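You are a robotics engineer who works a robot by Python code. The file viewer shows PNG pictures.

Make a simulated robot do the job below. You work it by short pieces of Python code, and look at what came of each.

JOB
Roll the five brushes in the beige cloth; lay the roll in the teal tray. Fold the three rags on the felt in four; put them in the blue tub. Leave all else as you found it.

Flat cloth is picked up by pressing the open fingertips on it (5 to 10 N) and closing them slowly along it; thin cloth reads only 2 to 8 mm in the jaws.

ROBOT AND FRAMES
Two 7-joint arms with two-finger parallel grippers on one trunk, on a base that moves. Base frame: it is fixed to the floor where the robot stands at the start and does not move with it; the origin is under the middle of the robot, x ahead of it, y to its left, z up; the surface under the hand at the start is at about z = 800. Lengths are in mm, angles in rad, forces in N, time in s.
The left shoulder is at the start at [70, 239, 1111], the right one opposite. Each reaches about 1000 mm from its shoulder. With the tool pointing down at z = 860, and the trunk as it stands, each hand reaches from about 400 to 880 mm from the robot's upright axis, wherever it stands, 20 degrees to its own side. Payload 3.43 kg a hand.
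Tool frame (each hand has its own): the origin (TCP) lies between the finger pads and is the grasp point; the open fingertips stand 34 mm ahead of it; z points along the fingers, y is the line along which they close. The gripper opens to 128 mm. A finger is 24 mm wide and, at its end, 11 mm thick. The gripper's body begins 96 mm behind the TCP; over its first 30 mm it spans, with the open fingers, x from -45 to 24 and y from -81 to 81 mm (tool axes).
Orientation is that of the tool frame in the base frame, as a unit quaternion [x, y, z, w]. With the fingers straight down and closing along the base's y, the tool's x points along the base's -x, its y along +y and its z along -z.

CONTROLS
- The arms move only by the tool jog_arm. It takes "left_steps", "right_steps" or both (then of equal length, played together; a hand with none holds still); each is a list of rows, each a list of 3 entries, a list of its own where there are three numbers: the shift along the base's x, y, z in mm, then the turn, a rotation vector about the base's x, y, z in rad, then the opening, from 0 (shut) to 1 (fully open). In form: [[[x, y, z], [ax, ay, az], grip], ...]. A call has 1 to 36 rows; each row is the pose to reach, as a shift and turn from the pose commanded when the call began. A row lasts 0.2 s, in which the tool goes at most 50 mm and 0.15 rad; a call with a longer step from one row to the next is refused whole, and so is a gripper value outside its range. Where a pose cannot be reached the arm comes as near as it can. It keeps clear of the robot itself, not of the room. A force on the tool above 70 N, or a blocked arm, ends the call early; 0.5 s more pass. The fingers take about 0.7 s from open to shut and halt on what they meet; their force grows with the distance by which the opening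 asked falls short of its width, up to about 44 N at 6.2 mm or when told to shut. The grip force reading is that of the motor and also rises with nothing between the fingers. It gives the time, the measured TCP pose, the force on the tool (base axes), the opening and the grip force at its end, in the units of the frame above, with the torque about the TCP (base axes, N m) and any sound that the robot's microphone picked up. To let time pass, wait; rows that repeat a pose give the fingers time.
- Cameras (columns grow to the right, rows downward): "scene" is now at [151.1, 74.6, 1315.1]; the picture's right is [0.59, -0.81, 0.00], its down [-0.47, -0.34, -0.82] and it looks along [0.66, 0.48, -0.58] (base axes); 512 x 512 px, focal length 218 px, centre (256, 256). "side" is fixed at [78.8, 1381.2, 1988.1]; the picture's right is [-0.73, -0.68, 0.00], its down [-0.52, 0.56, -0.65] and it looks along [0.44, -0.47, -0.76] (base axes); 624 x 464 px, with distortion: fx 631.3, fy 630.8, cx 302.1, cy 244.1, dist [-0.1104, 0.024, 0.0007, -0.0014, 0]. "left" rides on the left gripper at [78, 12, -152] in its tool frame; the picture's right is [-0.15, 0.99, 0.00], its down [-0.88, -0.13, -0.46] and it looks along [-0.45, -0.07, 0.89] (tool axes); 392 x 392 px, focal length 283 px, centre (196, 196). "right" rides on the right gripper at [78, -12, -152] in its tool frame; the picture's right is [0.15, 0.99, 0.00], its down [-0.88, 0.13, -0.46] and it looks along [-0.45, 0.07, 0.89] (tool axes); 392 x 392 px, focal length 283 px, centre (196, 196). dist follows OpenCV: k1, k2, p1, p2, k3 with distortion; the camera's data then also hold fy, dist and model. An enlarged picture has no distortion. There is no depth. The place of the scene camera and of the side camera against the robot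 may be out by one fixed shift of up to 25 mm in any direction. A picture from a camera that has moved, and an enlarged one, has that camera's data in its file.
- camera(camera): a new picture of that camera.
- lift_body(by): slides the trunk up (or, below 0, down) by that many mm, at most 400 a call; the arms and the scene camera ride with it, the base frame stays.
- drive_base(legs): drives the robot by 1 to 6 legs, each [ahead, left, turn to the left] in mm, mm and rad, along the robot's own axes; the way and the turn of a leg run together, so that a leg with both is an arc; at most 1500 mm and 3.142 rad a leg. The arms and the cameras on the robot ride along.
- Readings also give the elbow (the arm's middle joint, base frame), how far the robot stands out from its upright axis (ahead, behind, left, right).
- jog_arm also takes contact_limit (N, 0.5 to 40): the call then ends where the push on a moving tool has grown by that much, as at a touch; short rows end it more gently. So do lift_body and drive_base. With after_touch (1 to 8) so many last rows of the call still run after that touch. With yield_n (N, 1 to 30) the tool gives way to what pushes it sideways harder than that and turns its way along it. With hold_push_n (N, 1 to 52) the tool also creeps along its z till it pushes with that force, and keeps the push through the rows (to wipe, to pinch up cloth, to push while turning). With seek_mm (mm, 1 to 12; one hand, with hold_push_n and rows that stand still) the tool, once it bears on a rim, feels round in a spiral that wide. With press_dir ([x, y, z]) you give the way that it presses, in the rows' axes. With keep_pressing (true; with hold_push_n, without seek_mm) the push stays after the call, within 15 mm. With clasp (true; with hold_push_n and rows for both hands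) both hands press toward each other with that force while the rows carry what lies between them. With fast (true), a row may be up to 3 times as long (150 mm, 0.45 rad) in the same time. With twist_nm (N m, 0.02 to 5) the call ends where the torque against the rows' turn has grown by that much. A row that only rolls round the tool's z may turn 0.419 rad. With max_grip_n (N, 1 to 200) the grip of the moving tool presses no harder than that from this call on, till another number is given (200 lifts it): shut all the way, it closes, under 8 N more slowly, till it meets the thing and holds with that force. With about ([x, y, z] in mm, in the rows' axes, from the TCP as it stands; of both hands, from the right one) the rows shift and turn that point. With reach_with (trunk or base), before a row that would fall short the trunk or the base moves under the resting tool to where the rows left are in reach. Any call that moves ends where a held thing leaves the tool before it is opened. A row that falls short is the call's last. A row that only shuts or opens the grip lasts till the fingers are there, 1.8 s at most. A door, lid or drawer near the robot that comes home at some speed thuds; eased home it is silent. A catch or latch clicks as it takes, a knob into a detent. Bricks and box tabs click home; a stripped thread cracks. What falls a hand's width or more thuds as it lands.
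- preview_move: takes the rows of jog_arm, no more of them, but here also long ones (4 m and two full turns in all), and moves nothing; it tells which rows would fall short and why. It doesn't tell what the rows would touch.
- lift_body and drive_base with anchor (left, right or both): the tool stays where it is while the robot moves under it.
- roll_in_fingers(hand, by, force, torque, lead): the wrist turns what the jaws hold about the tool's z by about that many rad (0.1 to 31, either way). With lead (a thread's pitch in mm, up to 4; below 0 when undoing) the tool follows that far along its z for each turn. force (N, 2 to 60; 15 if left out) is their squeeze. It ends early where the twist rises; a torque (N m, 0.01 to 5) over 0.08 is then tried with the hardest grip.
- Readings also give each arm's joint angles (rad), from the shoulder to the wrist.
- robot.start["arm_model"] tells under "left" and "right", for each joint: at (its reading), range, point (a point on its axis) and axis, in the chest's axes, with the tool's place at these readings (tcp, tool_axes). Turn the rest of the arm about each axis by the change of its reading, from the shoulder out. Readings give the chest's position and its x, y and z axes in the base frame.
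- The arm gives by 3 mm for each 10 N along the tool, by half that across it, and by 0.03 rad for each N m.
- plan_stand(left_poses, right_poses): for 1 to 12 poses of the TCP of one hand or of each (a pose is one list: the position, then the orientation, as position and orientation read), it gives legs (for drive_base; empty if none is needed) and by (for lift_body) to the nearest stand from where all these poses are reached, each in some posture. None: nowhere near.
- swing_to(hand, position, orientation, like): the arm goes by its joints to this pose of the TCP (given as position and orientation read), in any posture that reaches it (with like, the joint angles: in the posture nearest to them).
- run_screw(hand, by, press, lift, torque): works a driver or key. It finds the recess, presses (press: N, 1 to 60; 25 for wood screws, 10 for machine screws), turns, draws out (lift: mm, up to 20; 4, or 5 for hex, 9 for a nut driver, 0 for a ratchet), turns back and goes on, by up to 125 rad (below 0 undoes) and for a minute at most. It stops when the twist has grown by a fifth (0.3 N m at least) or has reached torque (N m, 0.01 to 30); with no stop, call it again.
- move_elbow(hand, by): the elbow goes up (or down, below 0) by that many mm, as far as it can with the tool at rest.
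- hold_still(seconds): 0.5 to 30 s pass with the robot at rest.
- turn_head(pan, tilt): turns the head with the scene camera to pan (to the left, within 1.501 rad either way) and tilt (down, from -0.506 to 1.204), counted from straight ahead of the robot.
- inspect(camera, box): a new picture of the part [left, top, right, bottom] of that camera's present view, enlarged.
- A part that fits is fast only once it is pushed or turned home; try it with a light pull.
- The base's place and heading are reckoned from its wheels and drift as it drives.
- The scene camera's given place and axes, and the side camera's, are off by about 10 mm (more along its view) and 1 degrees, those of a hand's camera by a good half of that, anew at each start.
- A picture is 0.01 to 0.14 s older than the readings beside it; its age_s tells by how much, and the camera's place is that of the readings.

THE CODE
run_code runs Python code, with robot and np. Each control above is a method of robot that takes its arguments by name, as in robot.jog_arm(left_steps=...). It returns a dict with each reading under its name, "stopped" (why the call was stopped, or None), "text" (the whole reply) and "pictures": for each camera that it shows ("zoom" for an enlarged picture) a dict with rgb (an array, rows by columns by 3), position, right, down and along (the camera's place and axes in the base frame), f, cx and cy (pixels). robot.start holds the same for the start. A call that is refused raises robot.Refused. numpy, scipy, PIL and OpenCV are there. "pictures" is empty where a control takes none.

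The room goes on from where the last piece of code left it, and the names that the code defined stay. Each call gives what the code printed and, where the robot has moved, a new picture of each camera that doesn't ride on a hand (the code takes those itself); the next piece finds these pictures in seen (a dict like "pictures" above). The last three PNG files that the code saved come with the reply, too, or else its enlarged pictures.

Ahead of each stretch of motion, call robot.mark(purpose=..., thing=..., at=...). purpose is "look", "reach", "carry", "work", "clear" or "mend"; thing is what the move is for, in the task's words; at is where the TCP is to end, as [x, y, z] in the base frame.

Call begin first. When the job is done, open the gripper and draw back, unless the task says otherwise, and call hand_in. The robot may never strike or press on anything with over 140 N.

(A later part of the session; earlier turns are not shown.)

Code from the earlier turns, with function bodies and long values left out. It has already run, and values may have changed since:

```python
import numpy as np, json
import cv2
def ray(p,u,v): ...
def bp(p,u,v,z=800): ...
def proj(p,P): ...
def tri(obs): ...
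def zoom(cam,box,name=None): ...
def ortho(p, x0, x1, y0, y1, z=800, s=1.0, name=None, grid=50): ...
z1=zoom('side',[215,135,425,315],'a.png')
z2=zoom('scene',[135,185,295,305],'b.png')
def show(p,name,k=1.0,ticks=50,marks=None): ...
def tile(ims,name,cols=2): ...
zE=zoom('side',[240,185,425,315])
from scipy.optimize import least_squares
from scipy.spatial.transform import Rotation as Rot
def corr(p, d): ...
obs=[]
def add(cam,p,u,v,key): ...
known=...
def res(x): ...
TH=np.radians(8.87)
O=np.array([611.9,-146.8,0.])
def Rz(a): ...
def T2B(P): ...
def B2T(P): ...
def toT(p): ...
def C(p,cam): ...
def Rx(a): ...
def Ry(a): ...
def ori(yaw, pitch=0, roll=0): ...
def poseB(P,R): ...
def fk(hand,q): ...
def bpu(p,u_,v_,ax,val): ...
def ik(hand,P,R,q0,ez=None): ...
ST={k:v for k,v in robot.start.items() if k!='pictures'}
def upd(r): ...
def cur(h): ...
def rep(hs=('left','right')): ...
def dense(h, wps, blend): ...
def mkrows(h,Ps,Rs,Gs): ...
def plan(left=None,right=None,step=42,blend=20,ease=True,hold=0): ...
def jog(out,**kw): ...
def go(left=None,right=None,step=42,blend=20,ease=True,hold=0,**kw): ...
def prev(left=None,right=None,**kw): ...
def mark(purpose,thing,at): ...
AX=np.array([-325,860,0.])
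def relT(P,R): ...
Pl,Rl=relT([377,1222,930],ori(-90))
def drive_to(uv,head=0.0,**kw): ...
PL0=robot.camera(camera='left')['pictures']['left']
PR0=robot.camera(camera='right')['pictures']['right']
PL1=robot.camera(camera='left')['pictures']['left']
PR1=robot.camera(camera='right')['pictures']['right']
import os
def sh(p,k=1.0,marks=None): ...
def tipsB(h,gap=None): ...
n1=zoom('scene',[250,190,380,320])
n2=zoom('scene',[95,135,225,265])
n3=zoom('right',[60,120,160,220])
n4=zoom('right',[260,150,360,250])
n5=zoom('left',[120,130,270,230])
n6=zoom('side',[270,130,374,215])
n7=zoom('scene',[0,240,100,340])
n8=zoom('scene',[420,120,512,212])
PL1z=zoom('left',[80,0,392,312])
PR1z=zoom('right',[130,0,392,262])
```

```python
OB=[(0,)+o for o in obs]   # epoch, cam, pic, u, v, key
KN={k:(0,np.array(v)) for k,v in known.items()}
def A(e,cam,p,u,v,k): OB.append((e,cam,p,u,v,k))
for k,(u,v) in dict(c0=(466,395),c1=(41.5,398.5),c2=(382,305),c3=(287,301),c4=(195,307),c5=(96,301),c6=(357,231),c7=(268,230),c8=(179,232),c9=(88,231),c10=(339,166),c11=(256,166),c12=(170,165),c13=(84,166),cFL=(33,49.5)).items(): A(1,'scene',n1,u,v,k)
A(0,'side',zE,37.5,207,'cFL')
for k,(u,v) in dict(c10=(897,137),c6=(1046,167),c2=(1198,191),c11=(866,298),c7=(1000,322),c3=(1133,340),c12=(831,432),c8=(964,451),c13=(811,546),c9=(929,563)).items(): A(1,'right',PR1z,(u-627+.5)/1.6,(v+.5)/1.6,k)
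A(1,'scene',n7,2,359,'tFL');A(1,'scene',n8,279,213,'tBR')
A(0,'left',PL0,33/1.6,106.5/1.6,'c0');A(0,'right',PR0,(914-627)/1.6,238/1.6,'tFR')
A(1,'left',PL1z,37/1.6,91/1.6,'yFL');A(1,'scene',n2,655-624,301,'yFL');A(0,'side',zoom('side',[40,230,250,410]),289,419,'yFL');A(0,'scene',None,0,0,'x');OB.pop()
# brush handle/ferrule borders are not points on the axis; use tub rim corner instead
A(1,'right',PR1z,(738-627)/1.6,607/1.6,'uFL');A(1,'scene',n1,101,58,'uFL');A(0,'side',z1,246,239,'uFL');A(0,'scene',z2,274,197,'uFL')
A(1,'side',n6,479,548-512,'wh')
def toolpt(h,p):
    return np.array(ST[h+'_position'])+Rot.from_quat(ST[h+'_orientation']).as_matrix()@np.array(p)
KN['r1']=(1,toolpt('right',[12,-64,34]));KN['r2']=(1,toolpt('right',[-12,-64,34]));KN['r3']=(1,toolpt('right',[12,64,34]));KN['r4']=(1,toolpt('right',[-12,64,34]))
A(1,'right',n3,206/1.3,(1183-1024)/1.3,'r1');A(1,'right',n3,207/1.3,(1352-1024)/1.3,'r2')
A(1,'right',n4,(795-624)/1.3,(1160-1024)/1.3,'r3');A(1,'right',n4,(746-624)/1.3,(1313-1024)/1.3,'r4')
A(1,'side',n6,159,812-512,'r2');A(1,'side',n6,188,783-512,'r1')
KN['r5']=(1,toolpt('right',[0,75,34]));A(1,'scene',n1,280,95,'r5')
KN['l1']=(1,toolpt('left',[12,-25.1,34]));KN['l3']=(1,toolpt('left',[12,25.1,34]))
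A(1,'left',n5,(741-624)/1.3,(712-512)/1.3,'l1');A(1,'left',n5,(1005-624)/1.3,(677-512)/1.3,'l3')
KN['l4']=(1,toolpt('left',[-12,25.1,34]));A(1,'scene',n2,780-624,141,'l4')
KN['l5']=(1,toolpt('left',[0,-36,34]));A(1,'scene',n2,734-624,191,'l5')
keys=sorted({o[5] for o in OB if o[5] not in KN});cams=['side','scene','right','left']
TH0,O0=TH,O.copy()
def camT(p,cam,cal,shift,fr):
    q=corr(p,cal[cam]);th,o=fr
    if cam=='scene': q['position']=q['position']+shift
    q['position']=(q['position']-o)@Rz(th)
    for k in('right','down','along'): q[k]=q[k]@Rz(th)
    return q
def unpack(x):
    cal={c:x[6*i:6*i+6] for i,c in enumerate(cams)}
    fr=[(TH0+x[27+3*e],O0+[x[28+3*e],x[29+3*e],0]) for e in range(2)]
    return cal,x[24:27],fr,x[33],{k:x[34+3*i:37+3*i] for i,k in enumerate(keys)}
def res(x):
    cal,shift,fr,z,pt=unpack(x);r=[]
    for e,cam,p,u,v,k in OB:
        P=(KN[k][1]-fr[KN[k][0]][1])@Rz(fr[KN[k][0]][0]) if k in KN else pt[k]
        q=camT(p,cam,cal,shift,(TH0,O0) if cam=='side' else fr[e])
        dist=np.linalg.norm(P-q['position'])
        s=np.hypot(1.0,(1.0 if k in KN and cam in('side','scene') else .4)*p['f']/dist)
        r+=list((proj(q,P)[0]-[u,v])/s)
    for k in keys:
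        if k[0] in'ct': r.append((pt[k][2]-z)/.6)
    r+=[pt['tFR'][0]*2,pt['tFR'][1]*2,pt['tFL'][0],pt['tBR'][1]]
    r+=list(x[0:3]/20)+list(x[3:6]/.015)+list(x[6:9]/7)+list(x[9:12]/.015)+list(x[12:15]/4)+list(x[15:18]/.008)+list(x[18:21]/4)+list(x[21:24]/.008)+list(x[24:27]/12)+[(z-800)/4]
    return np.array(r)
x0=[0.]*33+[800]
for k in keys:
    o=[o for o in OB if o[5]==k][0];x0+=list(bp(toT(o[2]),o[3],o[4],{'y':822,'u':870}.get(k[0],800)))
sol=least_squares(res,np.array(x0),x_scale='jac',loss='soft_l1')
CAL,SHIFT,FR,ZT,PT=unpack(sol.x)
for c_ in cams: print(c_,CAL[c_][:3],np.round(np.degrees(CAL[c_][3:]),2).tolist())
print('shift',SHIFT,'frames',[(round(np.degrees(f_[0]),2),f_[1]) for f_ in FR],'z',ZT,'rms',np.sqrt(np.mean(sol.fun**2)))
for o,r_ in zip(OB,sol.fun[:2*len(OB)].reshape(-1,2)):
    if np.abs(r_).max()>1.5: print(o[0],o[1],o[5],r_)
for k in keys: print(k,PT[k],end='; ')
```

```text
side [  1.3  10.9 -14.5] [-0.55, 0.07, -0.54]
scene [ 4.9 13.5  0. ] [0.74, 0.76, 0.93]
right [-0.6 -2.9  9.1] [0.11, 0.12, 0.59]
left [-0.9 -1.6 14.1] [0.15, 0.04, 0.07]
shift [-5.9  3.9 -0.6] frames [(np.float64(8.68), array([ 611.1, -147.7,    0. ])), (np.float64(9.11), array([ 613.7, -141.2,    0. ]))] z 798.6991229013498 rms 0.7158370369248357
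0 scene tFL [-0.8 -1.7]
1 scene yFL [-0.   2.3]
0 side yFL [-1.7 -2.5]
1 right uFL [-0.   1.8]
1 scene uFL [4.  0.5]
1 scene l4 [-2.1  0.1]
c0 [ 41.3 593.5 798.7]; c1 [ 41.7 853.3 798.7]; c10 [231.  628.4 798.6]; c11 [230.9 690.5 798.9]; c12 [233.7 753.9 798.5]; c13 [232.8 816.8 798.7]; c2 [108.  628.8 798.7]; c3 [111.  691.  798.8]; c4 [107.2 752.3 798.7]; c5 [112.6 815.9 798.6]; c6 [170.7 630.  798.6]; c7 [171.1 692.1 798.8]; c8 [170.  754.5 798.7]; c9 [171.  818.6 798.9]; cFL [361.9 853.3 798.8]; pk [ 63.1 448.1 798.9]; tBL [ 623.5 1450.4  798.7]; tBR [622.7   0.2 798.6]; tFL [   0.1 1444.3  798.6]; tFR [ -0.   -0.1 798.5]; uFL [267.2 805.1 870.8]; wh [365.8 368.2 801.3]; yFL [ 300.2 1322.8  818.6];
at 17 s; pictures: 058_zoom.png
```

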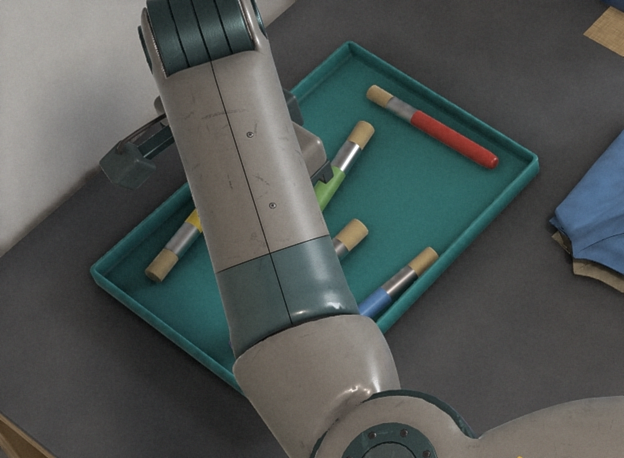

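```python
TH,O=FR[1][0],FR[1][1].copy()
def C(p,cam): return camT(p,cam,CAL,SHIFT,(TH0,O0) if cam=='side' else (TH,O))
def cam(c): return C(robot.camera(camera=c)['pictures'][c],c)
def zm(c,box): return C(zoom(c,[int(b) for b in box]),c)
def zmat(c,P,half):
    # zoom on a table point, half-size in mm
    p=robot.camera(camera=c)['pictures'][c];q=C(p,c);u,v=proj(q,P)[0];d=np.dot(np.array(P)-q['position'],q['along'])
    H,W=p['rgb'].shape[:2];h=min(half*p['f']/d,H/2);w=h*W/H
    u=np.clip(u,w,W-w);v=np.clip(v,h,H-h)
    return zm(c,[u-w,v-h,u+w,v+h])
for n,a_,b_ in [('tub FL',(246,239),(101,58)),('tub FR',(367,107),(409,56))]:
    print(n,tri([(C(z1,'side'),*a_),(C(n1,'scene'),*b_)]))
mark('reach','blue tub',[268,697,860])
go(right=[([268,697,912],ori(90),44),([268,697,860],None,36)],step=25)
go(right=[(None,None,0)],step=200,max_grip_n=25);rep(['right'])
mark('carry','blue tub',[390,697,862])
go(right=[([268,697,876],)],step=8,hold=2);rep(['right'])
tile([sh(zmat('side',[330,700,830],170)),sh(zmat('scene',[330,700,830],170))],'a.png')
```

```text
tub FL (array([263. , 808.5, 875.7]), [np.float64(0.7374079418301938), np.float64(0.7374079418302624)])
tub FR (array([266.6, 592.9, 872.8]), [np.float64(0.8858840284490177), np.float64(0.8858840284488146)])
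right P [268.  697.7 860.2] x [0.0, -1.0, -0.0] z [-0.0, 0.0, -1.0] gap 3.8 gf 26.7 F [ 0.1  0.5 -0.4] elb [ 103.  400. 1120.] q [1.6, 0.65, -1.65, 1.81, 1.58, -1.51, -0.4]
stopped: None | clock 21.8 | chest z 1109.9
right P [267.7 697.5 875.5] x [0.0, -1.0, -0.0] z [-0.0, 0.0, -1.0] gap 3.8 gf 27.1 F [ 0.3  0.7 -2.2] elb [ 102.8  399.  1127. ] q [1.62, 0.65, -1.63, 1.81, 1.6, -1.53, -0.4]
stopped: None | clock 23.1 | chest z 1109.9
at 23 s; pictures: scene, side, a.png
```

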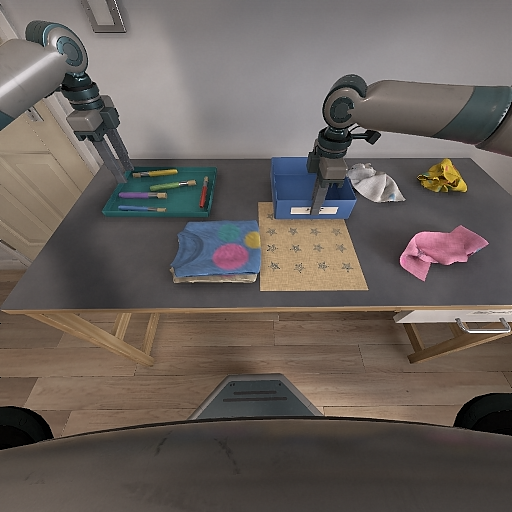

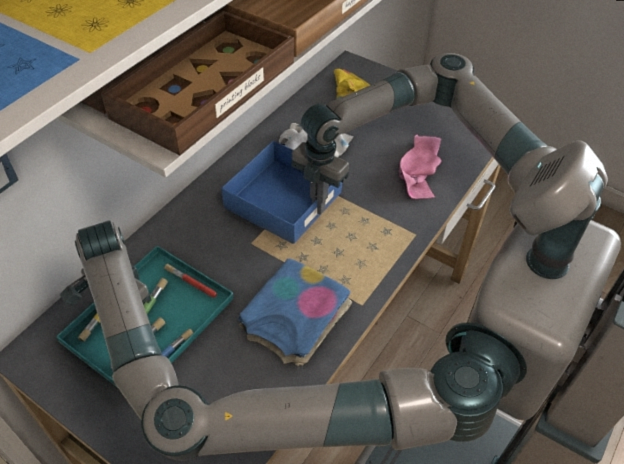

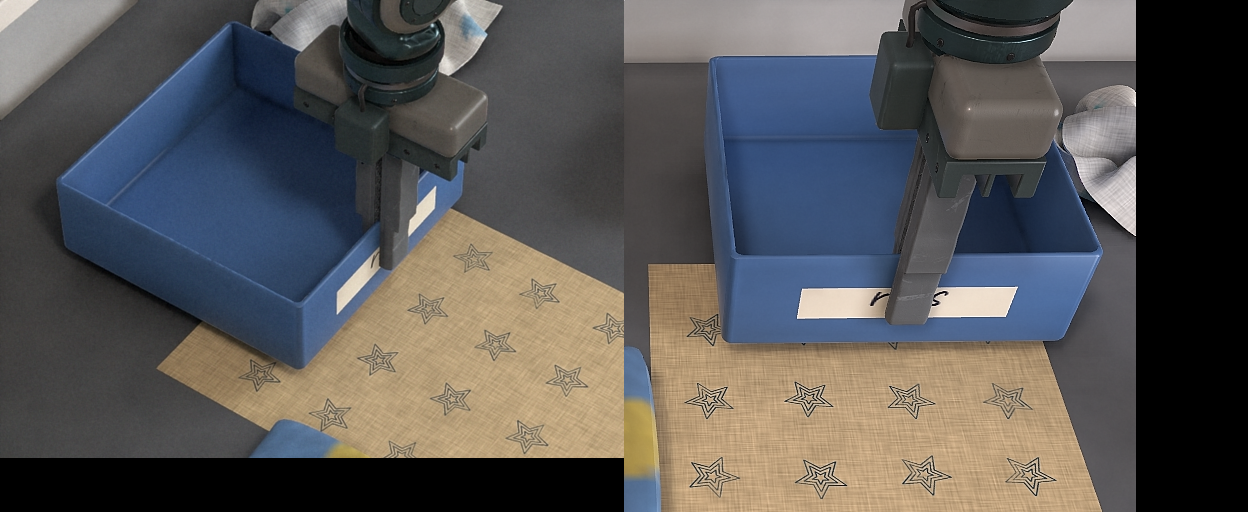

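```python
go(right=[([388,699,876],),([388,699,859],)],step=22,blend=8,hold=1);rep(['right'])
mark('clear','blue tub',[300,560,925])
go(right=[(None,None,34)],step=200)
go(right=[([388,699,925],),([300,560,925],None,45)],blend=15);rep(['right'])
a=zmat('side',[330,700,830],200);b=zmat('scene',[250,720,800],200)
pl=cam('left')
tile([sh(a),sh(b)],'a.png')
ortho(zm('left',[80,0,392,312]),280,545,1100,1340,813,3,'b.png',20);
```

```text
right P [388.6 699.3 859.6] x [0.0, -1.0, -0.0] z [0.0, 0.0, -1.0] gap 3.8 gf 26.8 F [-0.3  0.4 -0.9] elb [ 136.9  466.5 1114. ] q [1.58, 0.47, -1.62, 1.31, 1.59, -1.52, -0.72]
stopped: None | clock 25.2 | chest z 1112.1
right P [299.7 559.9 924.7] x [0.01, -1.0, -0.0] z [-0.0, 0.0, -1.0] gap 44.8 gf 0.1 F [ 0.6  0.8 -0.4] elb [  47.2  329.9 1147. ] q [1.7, 0.85, -1.61, 1.68, 1.66, -1.61, -0.73]
stopped: None | clock 27.8 | chest z 1109.0
at 28 s; pictures: scene, side, a.png, b.png
```

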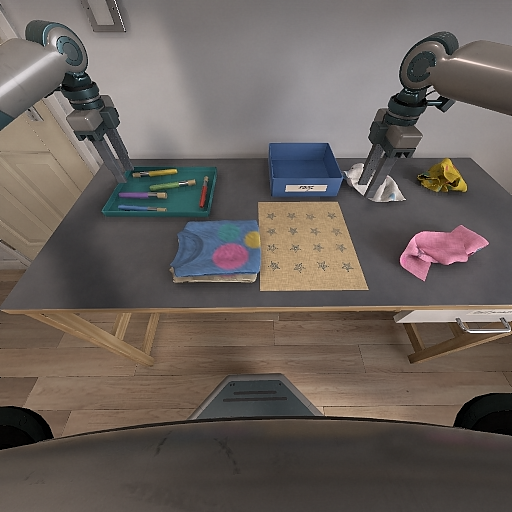

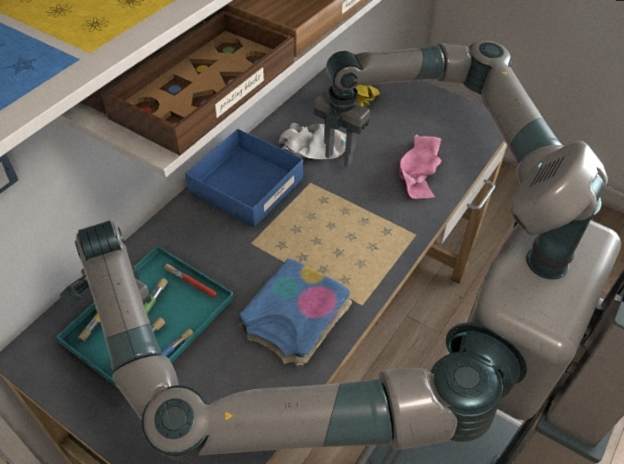

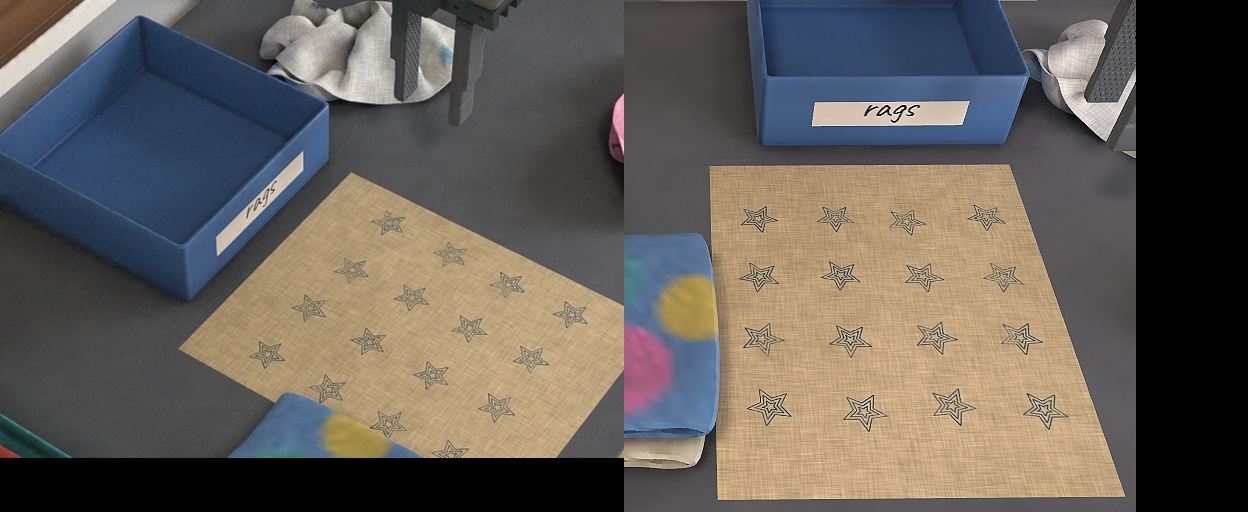

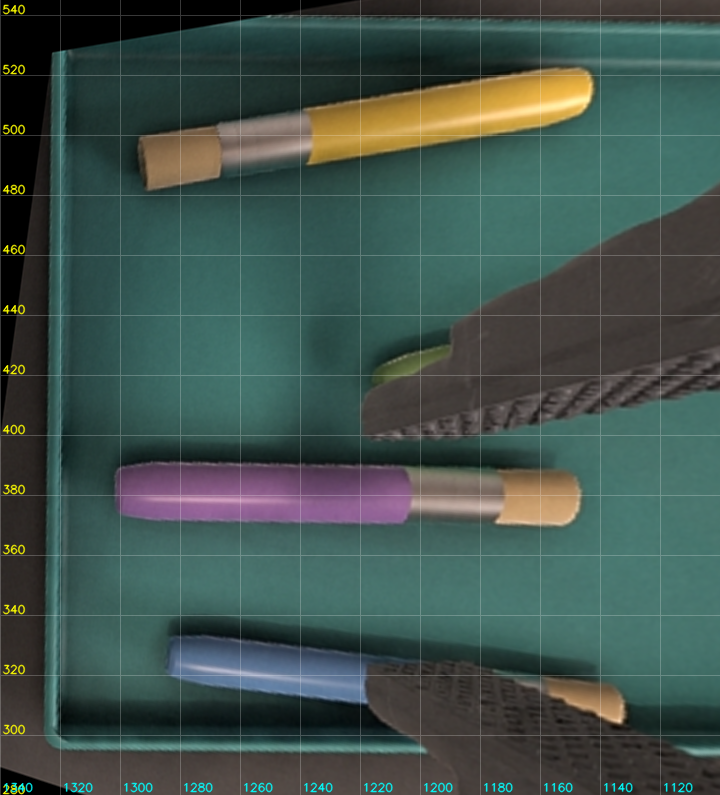

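```python
mark('reach','purple brush',[380.5,1226,839])
go(left=[([380.5,1226,880],ori(-90.8),44),([380.5,1226,839],None,42)],step=25,blend=12)
go(left=[(None,None,0)],step=200,max_grip_n=15);rep(['left'])
p1=cam('left')
mark('carry','purple brush',[275,723,837])
go(left=[([380,1226,895],),([290,900,900],ori(-90)),([275,723,885],),([275,723,846],)],blend=25);rep(['left'])
tile([sh(p1,1.5),sh(cam('left'),1.5),sh(cam('right'),1.5),sh(zmat('scene',[260,720,820],130))],'a.png')
```

```text
left P [ 380.3 1225.6  840.2] x [0.01, 1.0, 0.0] z [0.0, 0.0, -1.0] gap 0.0 gf 34.4 F [-0.  -0.2  3.3] elb [  69.6 1366.5 1051. ] q [1.37, 0.71, -1.28, 1.28, 1.38, -1.67, -1.06]
stopped: None | clock 32.1 | chest z 1111.5
left P [274.7 723.7 844.7] x [0.0, 1.0, 0.0] z [0.0, 0.0, -1.0] gap 0.0 gf 34.0 F [0.8 0.5 0.9] elb [ 154.3 1042.  1053. ] q [1.42, -0.09, -1.42, 1.26, 1.37, -1.68, -0.26]
stopped: None | clock 36.7 | chest z 1111.4
at 37 s; pictures: scene, side, a.png
```

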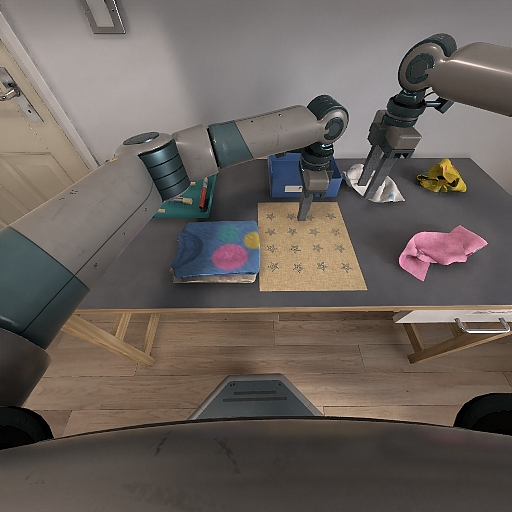

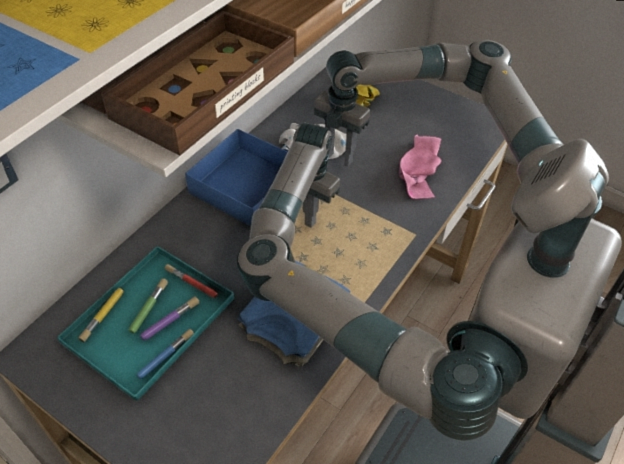

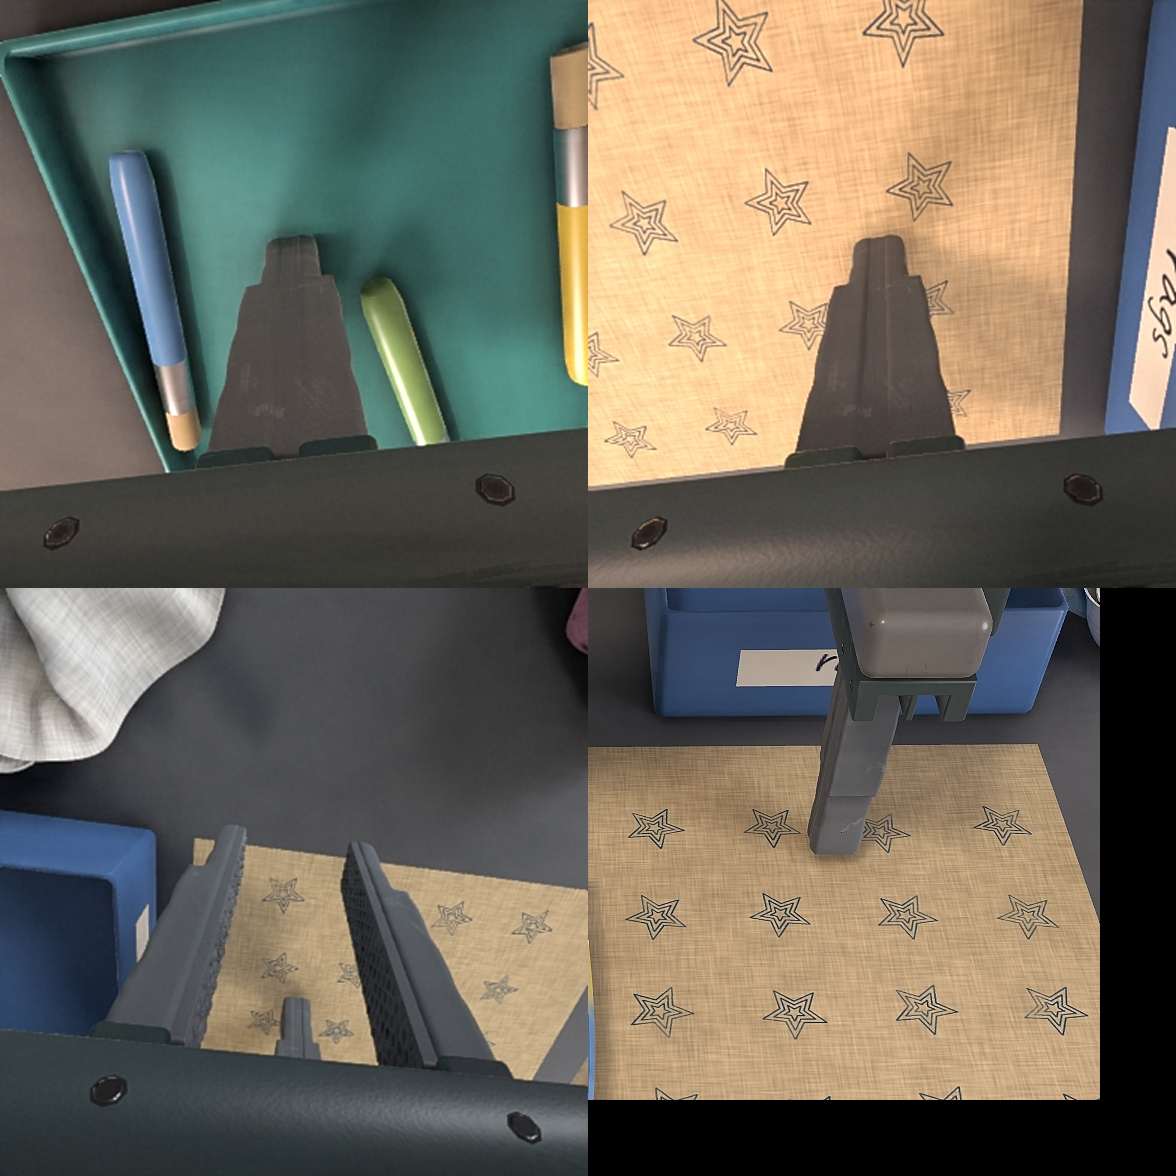

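```python
def tipsT(h,gap=None,z=34): 
    P,R=cur(h);g=(ST[h+'_finger_gap'] if gap is None else gap)/2
    return np.array([P+R@[x,y,z] for y in(-g,g) for x in(12,-12)])
P,R=cur('left')
box=np.array([P+R@[x,y,34] for y in(-11,11) for x in(12,-12)])
a=zmat('scene',[275,723,812],45);b=zmat('right',[275,723,812],45);c_=zmat('side',[275,723,812],70);d=zmat('left',[275,723,812],45)
tile([sh(a,1,box),sh(b,1.3,box),sh(c_,1,box),sh(d,1.3,box)],'a.png')
e=zmat('side',[400,1160,812],150)
ortho(e,280,545,990,1340,812,2.5,'b.png',20);
print(ST['text'])
```

```text
clock: 36.7
left_position: [770.3, 616.8, 844.7]
left_orientation: [0.649, 0.76, 0.001, 0.0]
left_contact_force: [0.7, 0.6, 0.9]
left_torque: [-0.11, 0.12, -0.01]
left_finger_gap: 0.0
left_gripper_force: 34.0
left_joint angles: [1.421, -0.087, -1.417, 1.264, 1.37, -1.681, -0.257]
left_elbow: [601.0, 912.0, 1053.0]
right_position: [821.1, 457.7, 924.2]
right_orientation: [0.763, -0.647, -0.001, 0.001]
right_contact_force: [-0.4, 1.0, 0.1]
right_torque: [-0.15, -0.06, 0.01]
right_finger_gap: 44.8
right_gripper_force: 0.1
right_joint angles: [1.695, 0.85, -1.616, 1.682, 1.656, -1.609, -0.731]
right_elbow: [608.0, 193.0, 1148.0]
left joints allow a turn about the tool's z of: [2.618, -3.316]
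trunk travel left (down, up): [-592.0, 348.0]
robot x, y, heading: [148.4, 655.0, 0.174]
stands out: [700.0, 300.0, 300.0, 620.0]
chest position: [152.3, 659.7, 1111.4]
chest axes: [[0.9855, 0.1697, -0.0047], [-0.1697, 0.9855, 0.0018], [0.0049, -0.001, 1.0]]
head pan, tilt: [-0.002, 0.948]
at 37 s; pictures: a.png, b.png
```

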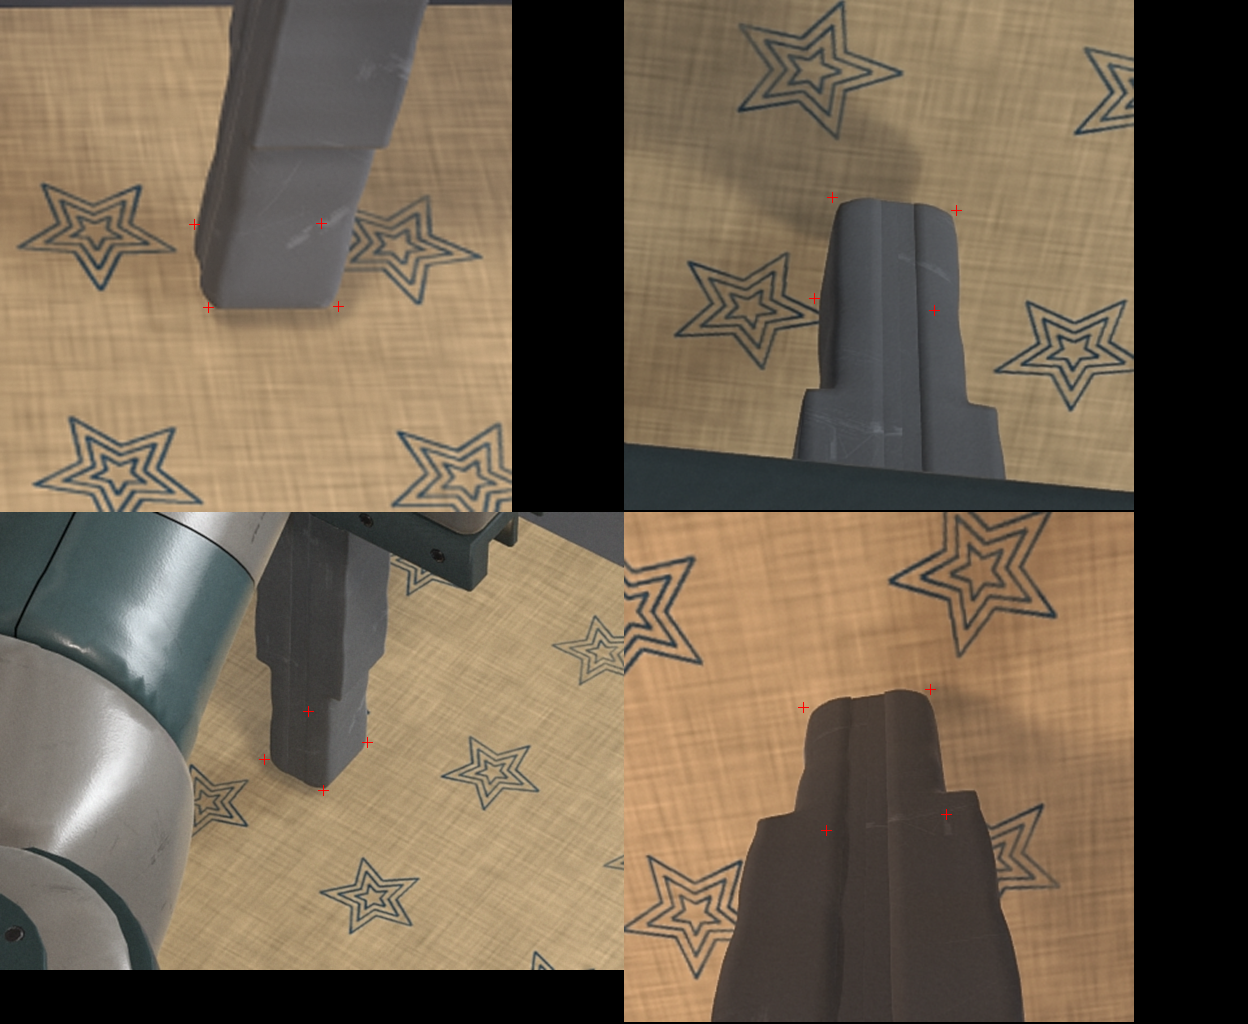

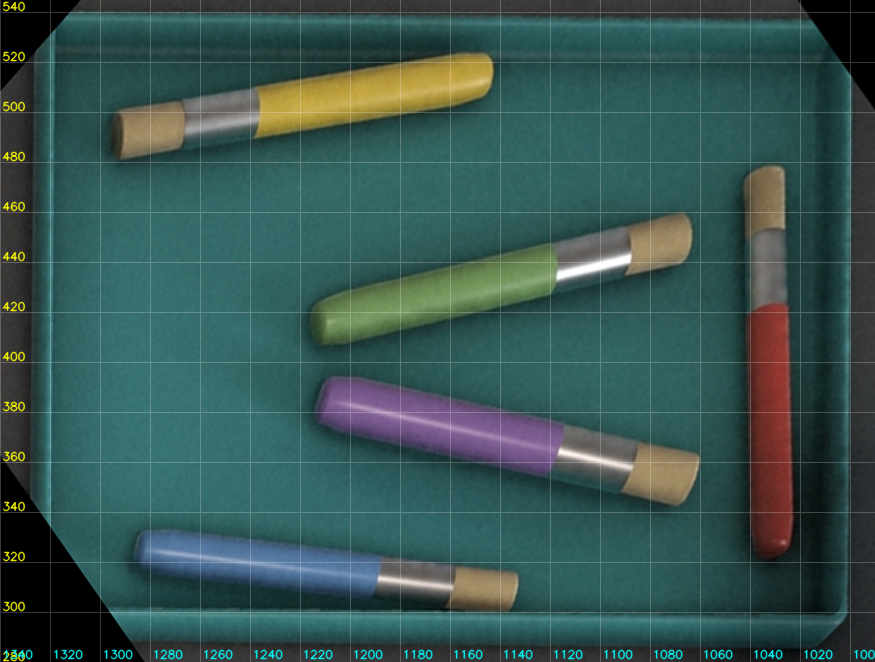

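```python
mark('mend','purple brush',[366.5,1139,843])
go(left=[([275,723,885],),([300,900,900],None,40),([366.5,1139,890],ori(-102.7),40),([366.5,1139,843],)],blend=25);rep(['left'])
p=cam('left');show(p,'a.png',2)
ortho(p,300,440,1040,1240,816.5,4,'b.png',20);
```

```text
left P [ 366.8 1138.7  843.2] x [0.22, 0.98, -0.0] z [0.0, -0.0, -1.0] gap 39.9 gf 0.1 F [1.  1.  1.2] elb [  89.6 1340.  1058. ] q [1.4, 0.64, -1.35, 1.4, 1.42, -1.66, -1.06]
stopped: None | clock 40.9 | chest z 1111.4
at 41 s; pictures: scene, side, a.png, b.png
```

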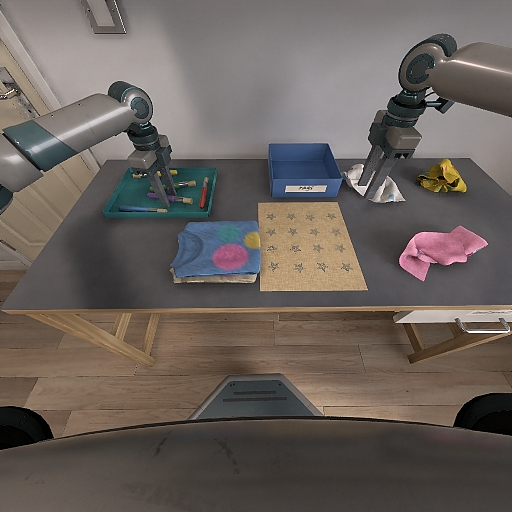

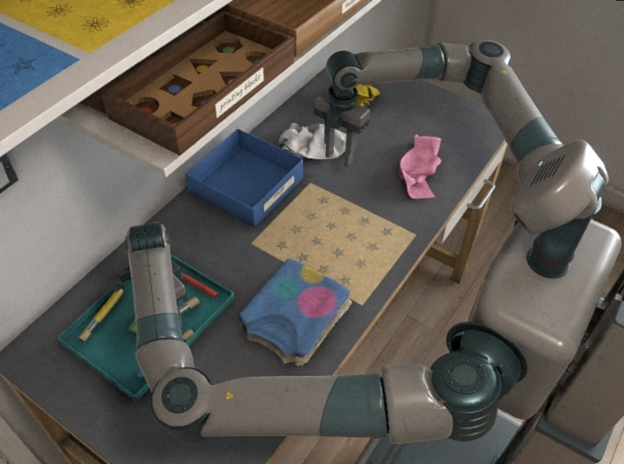

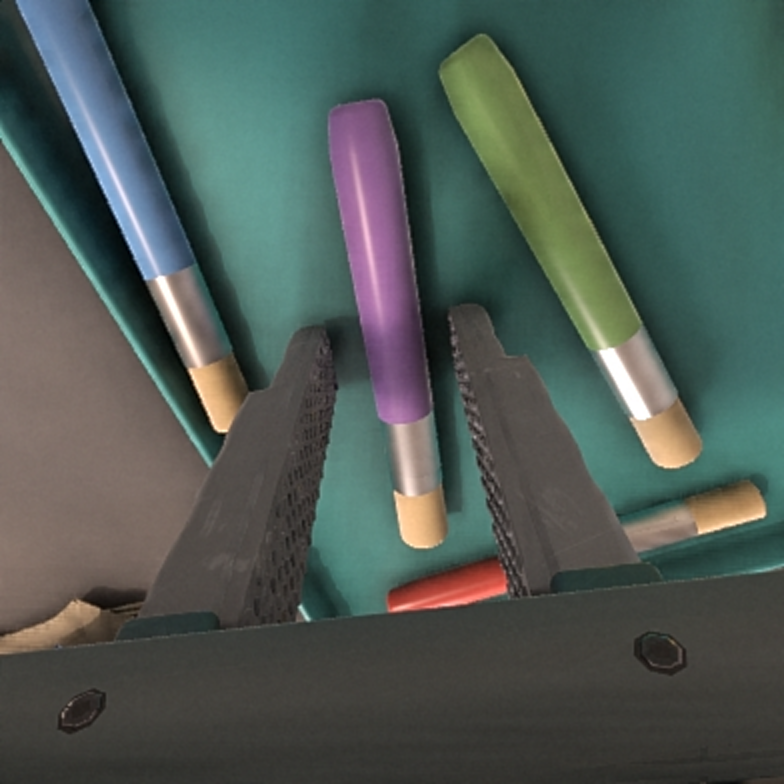

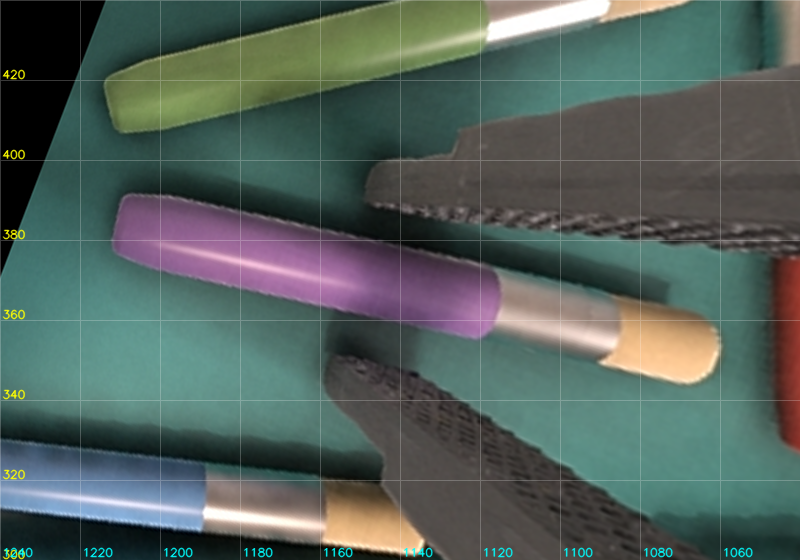

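```python
def grip(left=None,right=None,**kw):
    # lists of gaps in mm, one row each, pose held
    o={}
    for h,g in(('left',left),('right',right)):
        if g is not None: o[h+'_steps']=[[[0,0,0],[0,0,0],float(x)/128] for x in np.atleast_1d(g)]
    return jog(o,**kw)
grip(left=[26,17]);rep(['left'])
p=cam('left');show(p,'a.png',1.5)
```

```text
left P [ 367.  1139.   843.1] x [0.22, 0.98, -0.0] z [-0.0, -0.0, -1.0] gap 19.0 gf 12.4 F [1.  0.8 1.4] elb [  90.5 1338.8 1058. ] q [1.4, 0.64, -1.35, 1.4, 1.42, -1.66, -1.06]
stopped: None | clock 42.8 | chest z 1111.4
at 43 s; pictures: scene, side, a.png
```

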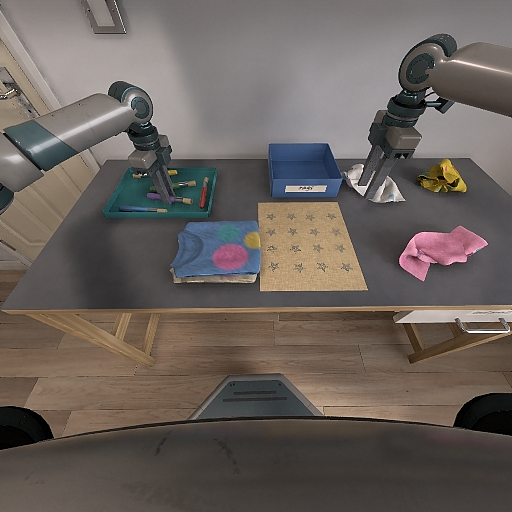

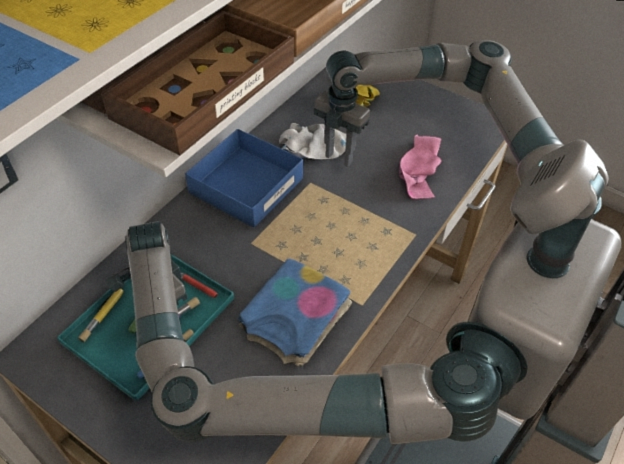

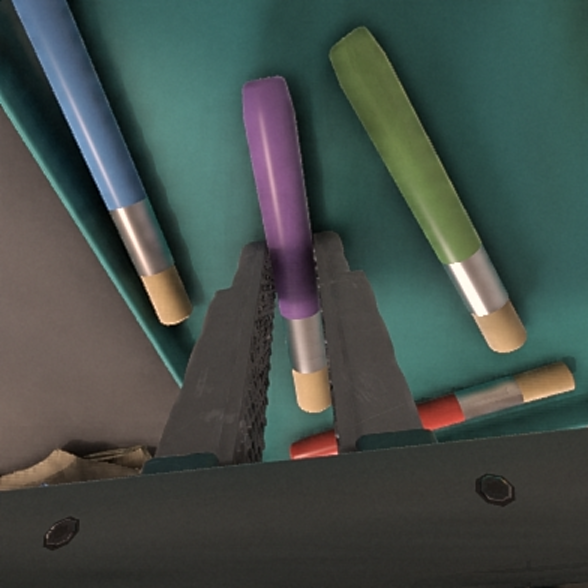

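```python
mark('carry','purple brush',[275,724,837])
go(left=[([366,1139,895],),([290,900,900],ori(-90)),([275,725,885],),([275,725,844],)],blend=25);rep(['left'])
p1=cam('left')
if ST['left_finger_gap']>15 and not ST['stopped']:
    go(left=[([275,725,835],)],step=3,ease=False,contact_limit=3);rep(['left'])
tile([sh(p1,1.5),sh(cam('left'),1.5),sh(cam('right'),1.5),sh(zmat('scene',[260,720,820],130))],'a.png')
```

```text
left P [274.8 725.3 843.8] x [0.0, 1.0, -0.0] z [0.0, -0.0, -1.0] gap 19.0 gf 13.0 F [ 0.2 -0.1  0.5] elb [ 154.7 1044.9 1055. ] q [1.43, -0.08, -1.43, 1.27, 1.38, -1.67, -0.26]
stopped: None | clock 47.1 | chest z 1110.7
STOP: stopped in row 3 (left hand): the force on the tool changed by as much as was asked; the commanded pose now lies on the row's line, as far along as the tool got
left P [274.7 724.4 837.5] x [0.0, 1.0, -0.0] z [-0.0, -0.0, -1.0] gap 19.0 gf 12.7 F [-0.2  0.4  2.9] elb [ 154.6 1043.9 1051. ] q [1.42, -0.08, -1.43, 1.26, 1.38, -1.66, -0.26]
stopped: stopped in row 3 (left hand): the force on the tool changed by as much as was asked; the commanded pose now lies on the row's line, as far along as the tool got | clock 48.6 | chest z 1110.7
at 49 s; pictures: scene, side, a.png
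```

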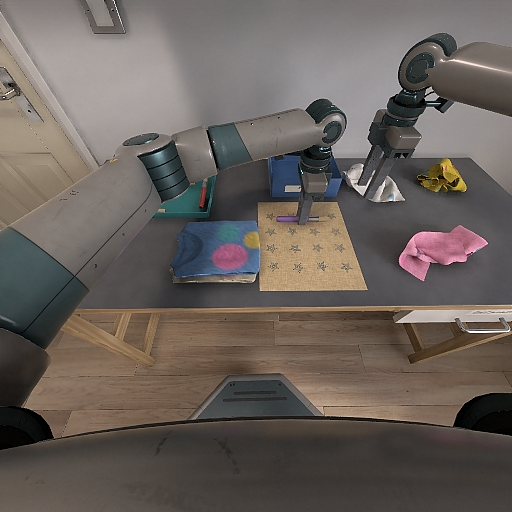

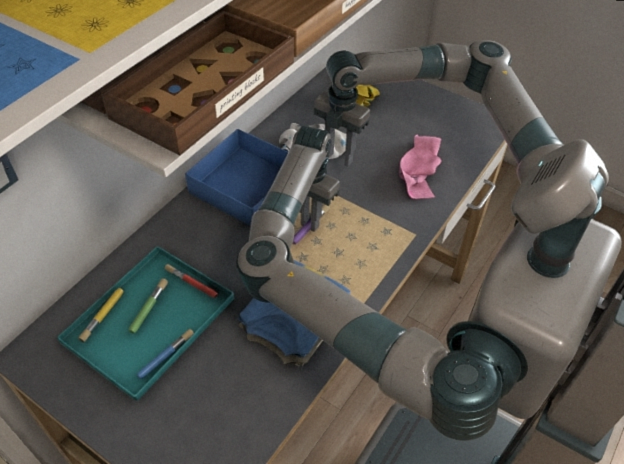

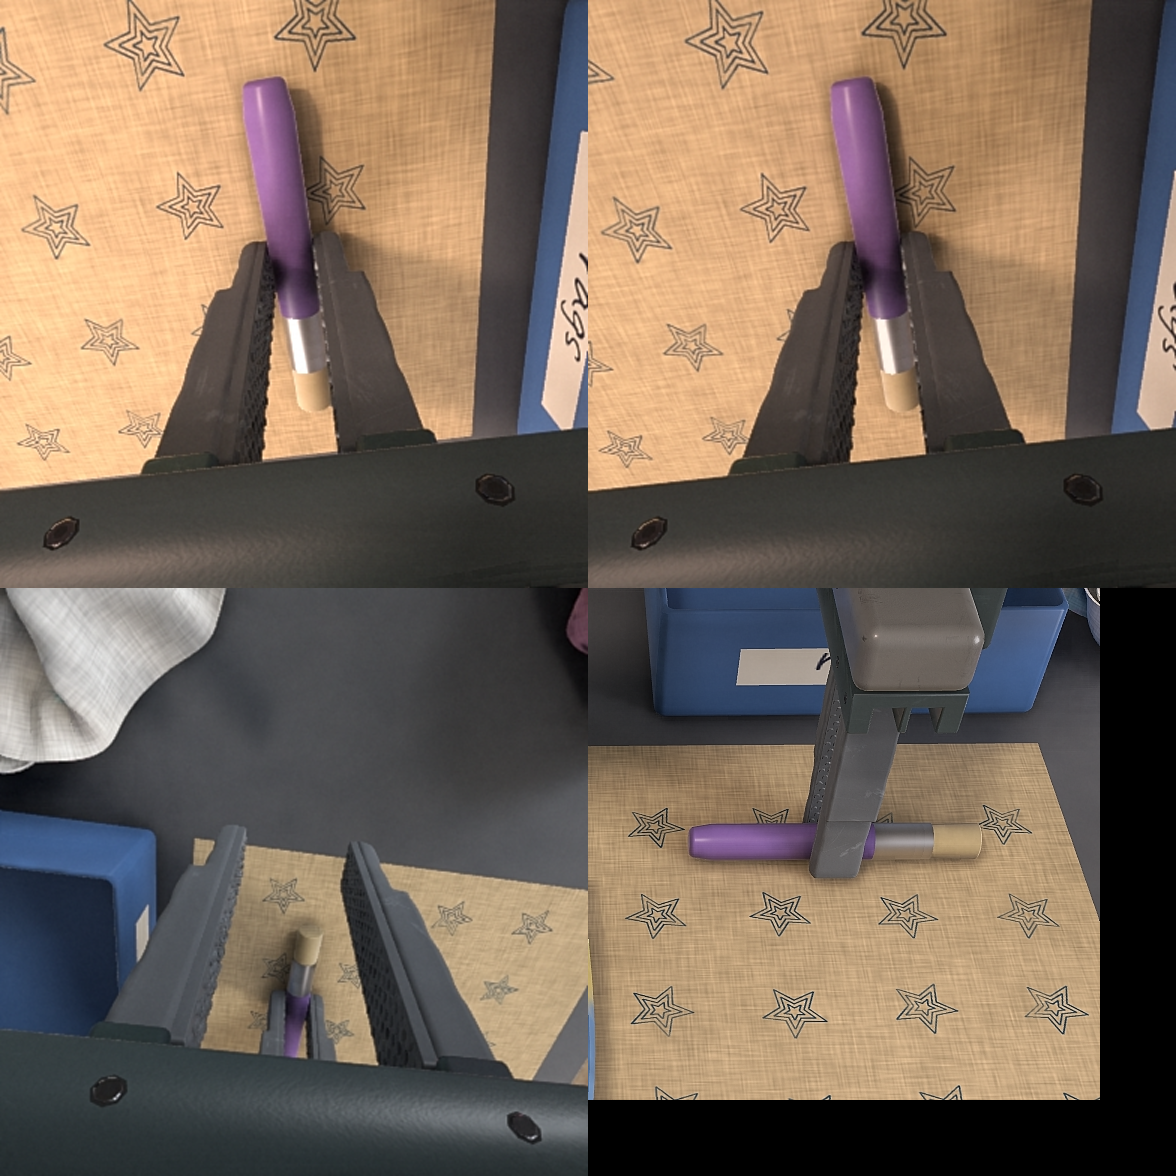

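```python
mark('clear','purple brush',[275,725,885])
grip(left=[26])
mark('reach','green brush',[431,1138,842.5])
go(left=[([275,725,885],),([310,900,900],None,38),([431,1138,890],ori(-77.4),38),([431,1138,842.5],)],blend=20);rep(['left'])
p=cam('left')
a=ortho(p,370,500,1040,1240,815.5,3.5,None,20)
b=ortho(zmat('scene',[240,723,810],120),170,370,610,840,810.5,3,None,20)
tile([a,b],'a.png')
```

```text
left P [ 431.5 1137.7  842.5] x [-0.22, 0.98, 0.01] z [0.0, 0.01, -1.0] gap 38.0 gf 0.1 F [ 0.1 -0.   1.4] elb [ 121.2 1284.3 1065. ] q [1.44, 0.49, -1.36, 1.07, 1.39, -1.63, -0.8]
stopped: None | clock 53.2 | chest z 1110.7
at 53 s; pictures: scene, side, a.png
```

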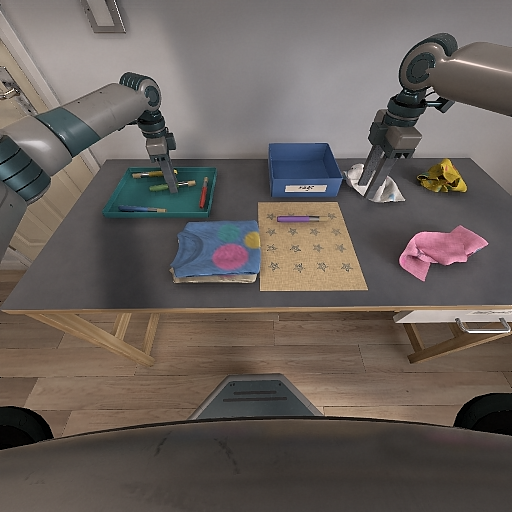

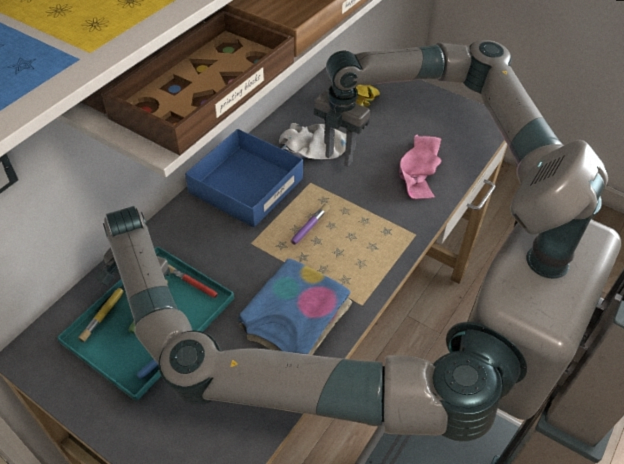

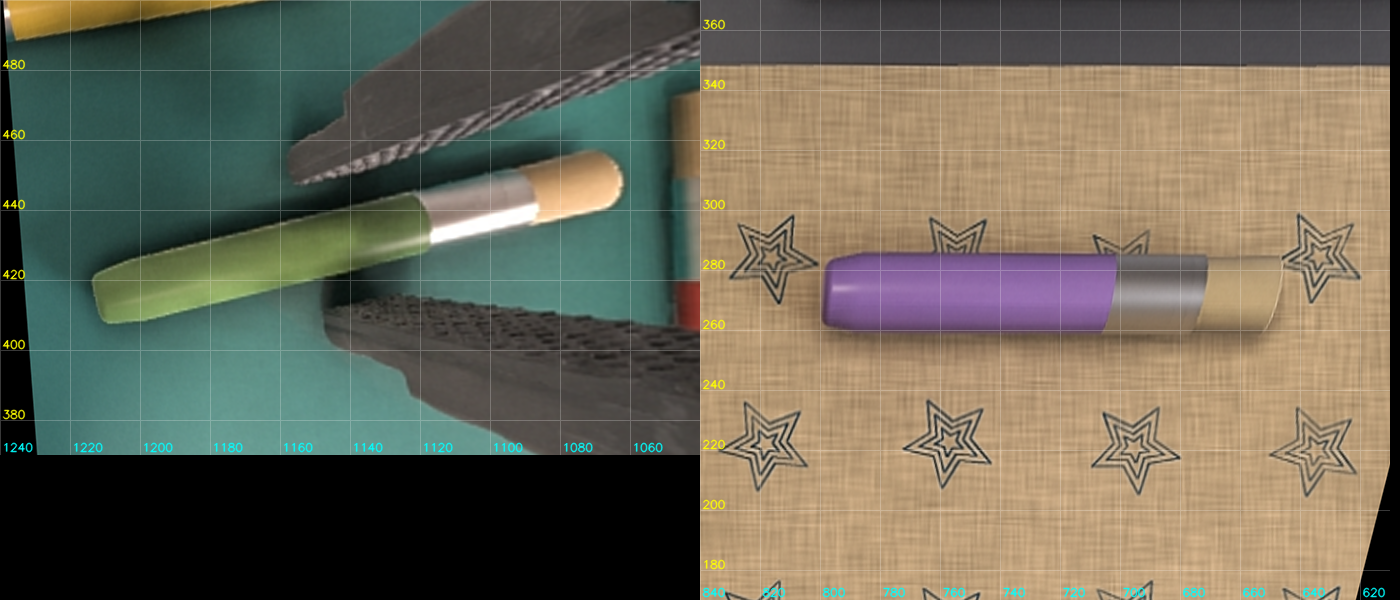

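```python
def put_brush(name,d,tgt,via,yaw=-90):
    grip(left=[d+6,d-3]);g=ST['left_finger_gap'];print('gap',g,ST['left_gripper_force'])
    if not(d-3<g<d+2 and ST['left_gripper_force']>6): print('no hold');return False
    P,R=cur('left');tgt=np.array(tgt,float)
    mark('carry',name,tgt)
    r=go(left=[([P[0],P[1],895],),(via,ori(yaw)),([tgt[0],tgt[1],890],),(tgt+[0,0,8],)],blend=25)
    if r['stopped'] or abs(ST['left_finger_gap']-g)>1: rep(['left']);return False
    go(left=[(tgt,)],step=4,ease=False);rep(['left']);return True
ok=put_brush('green brush',17.7,[239.5,724,837.2],[290,900,900])
tile([sh(cam('left'),1.5),sh(zmat('scene',[260,720,820],130))],'a.png')
```

```text
gap 17.9 12.8
left P [239.2 724.2 838.1] x [0.0, 1.0, -0.0] z [-0.0, -0.0, -1.0] gap 17.9 gf 13.0 F [0.1 0.3 2. ] elb [ 155.2 1054.  1044. ] q [1.4, -0.06, -1.43, 1.4, 1.38, -1.68, -0.14]
stopped: None | clock 60.1 | chest z 1108.9
at 60 s; pictures: scene, side, a.png
```

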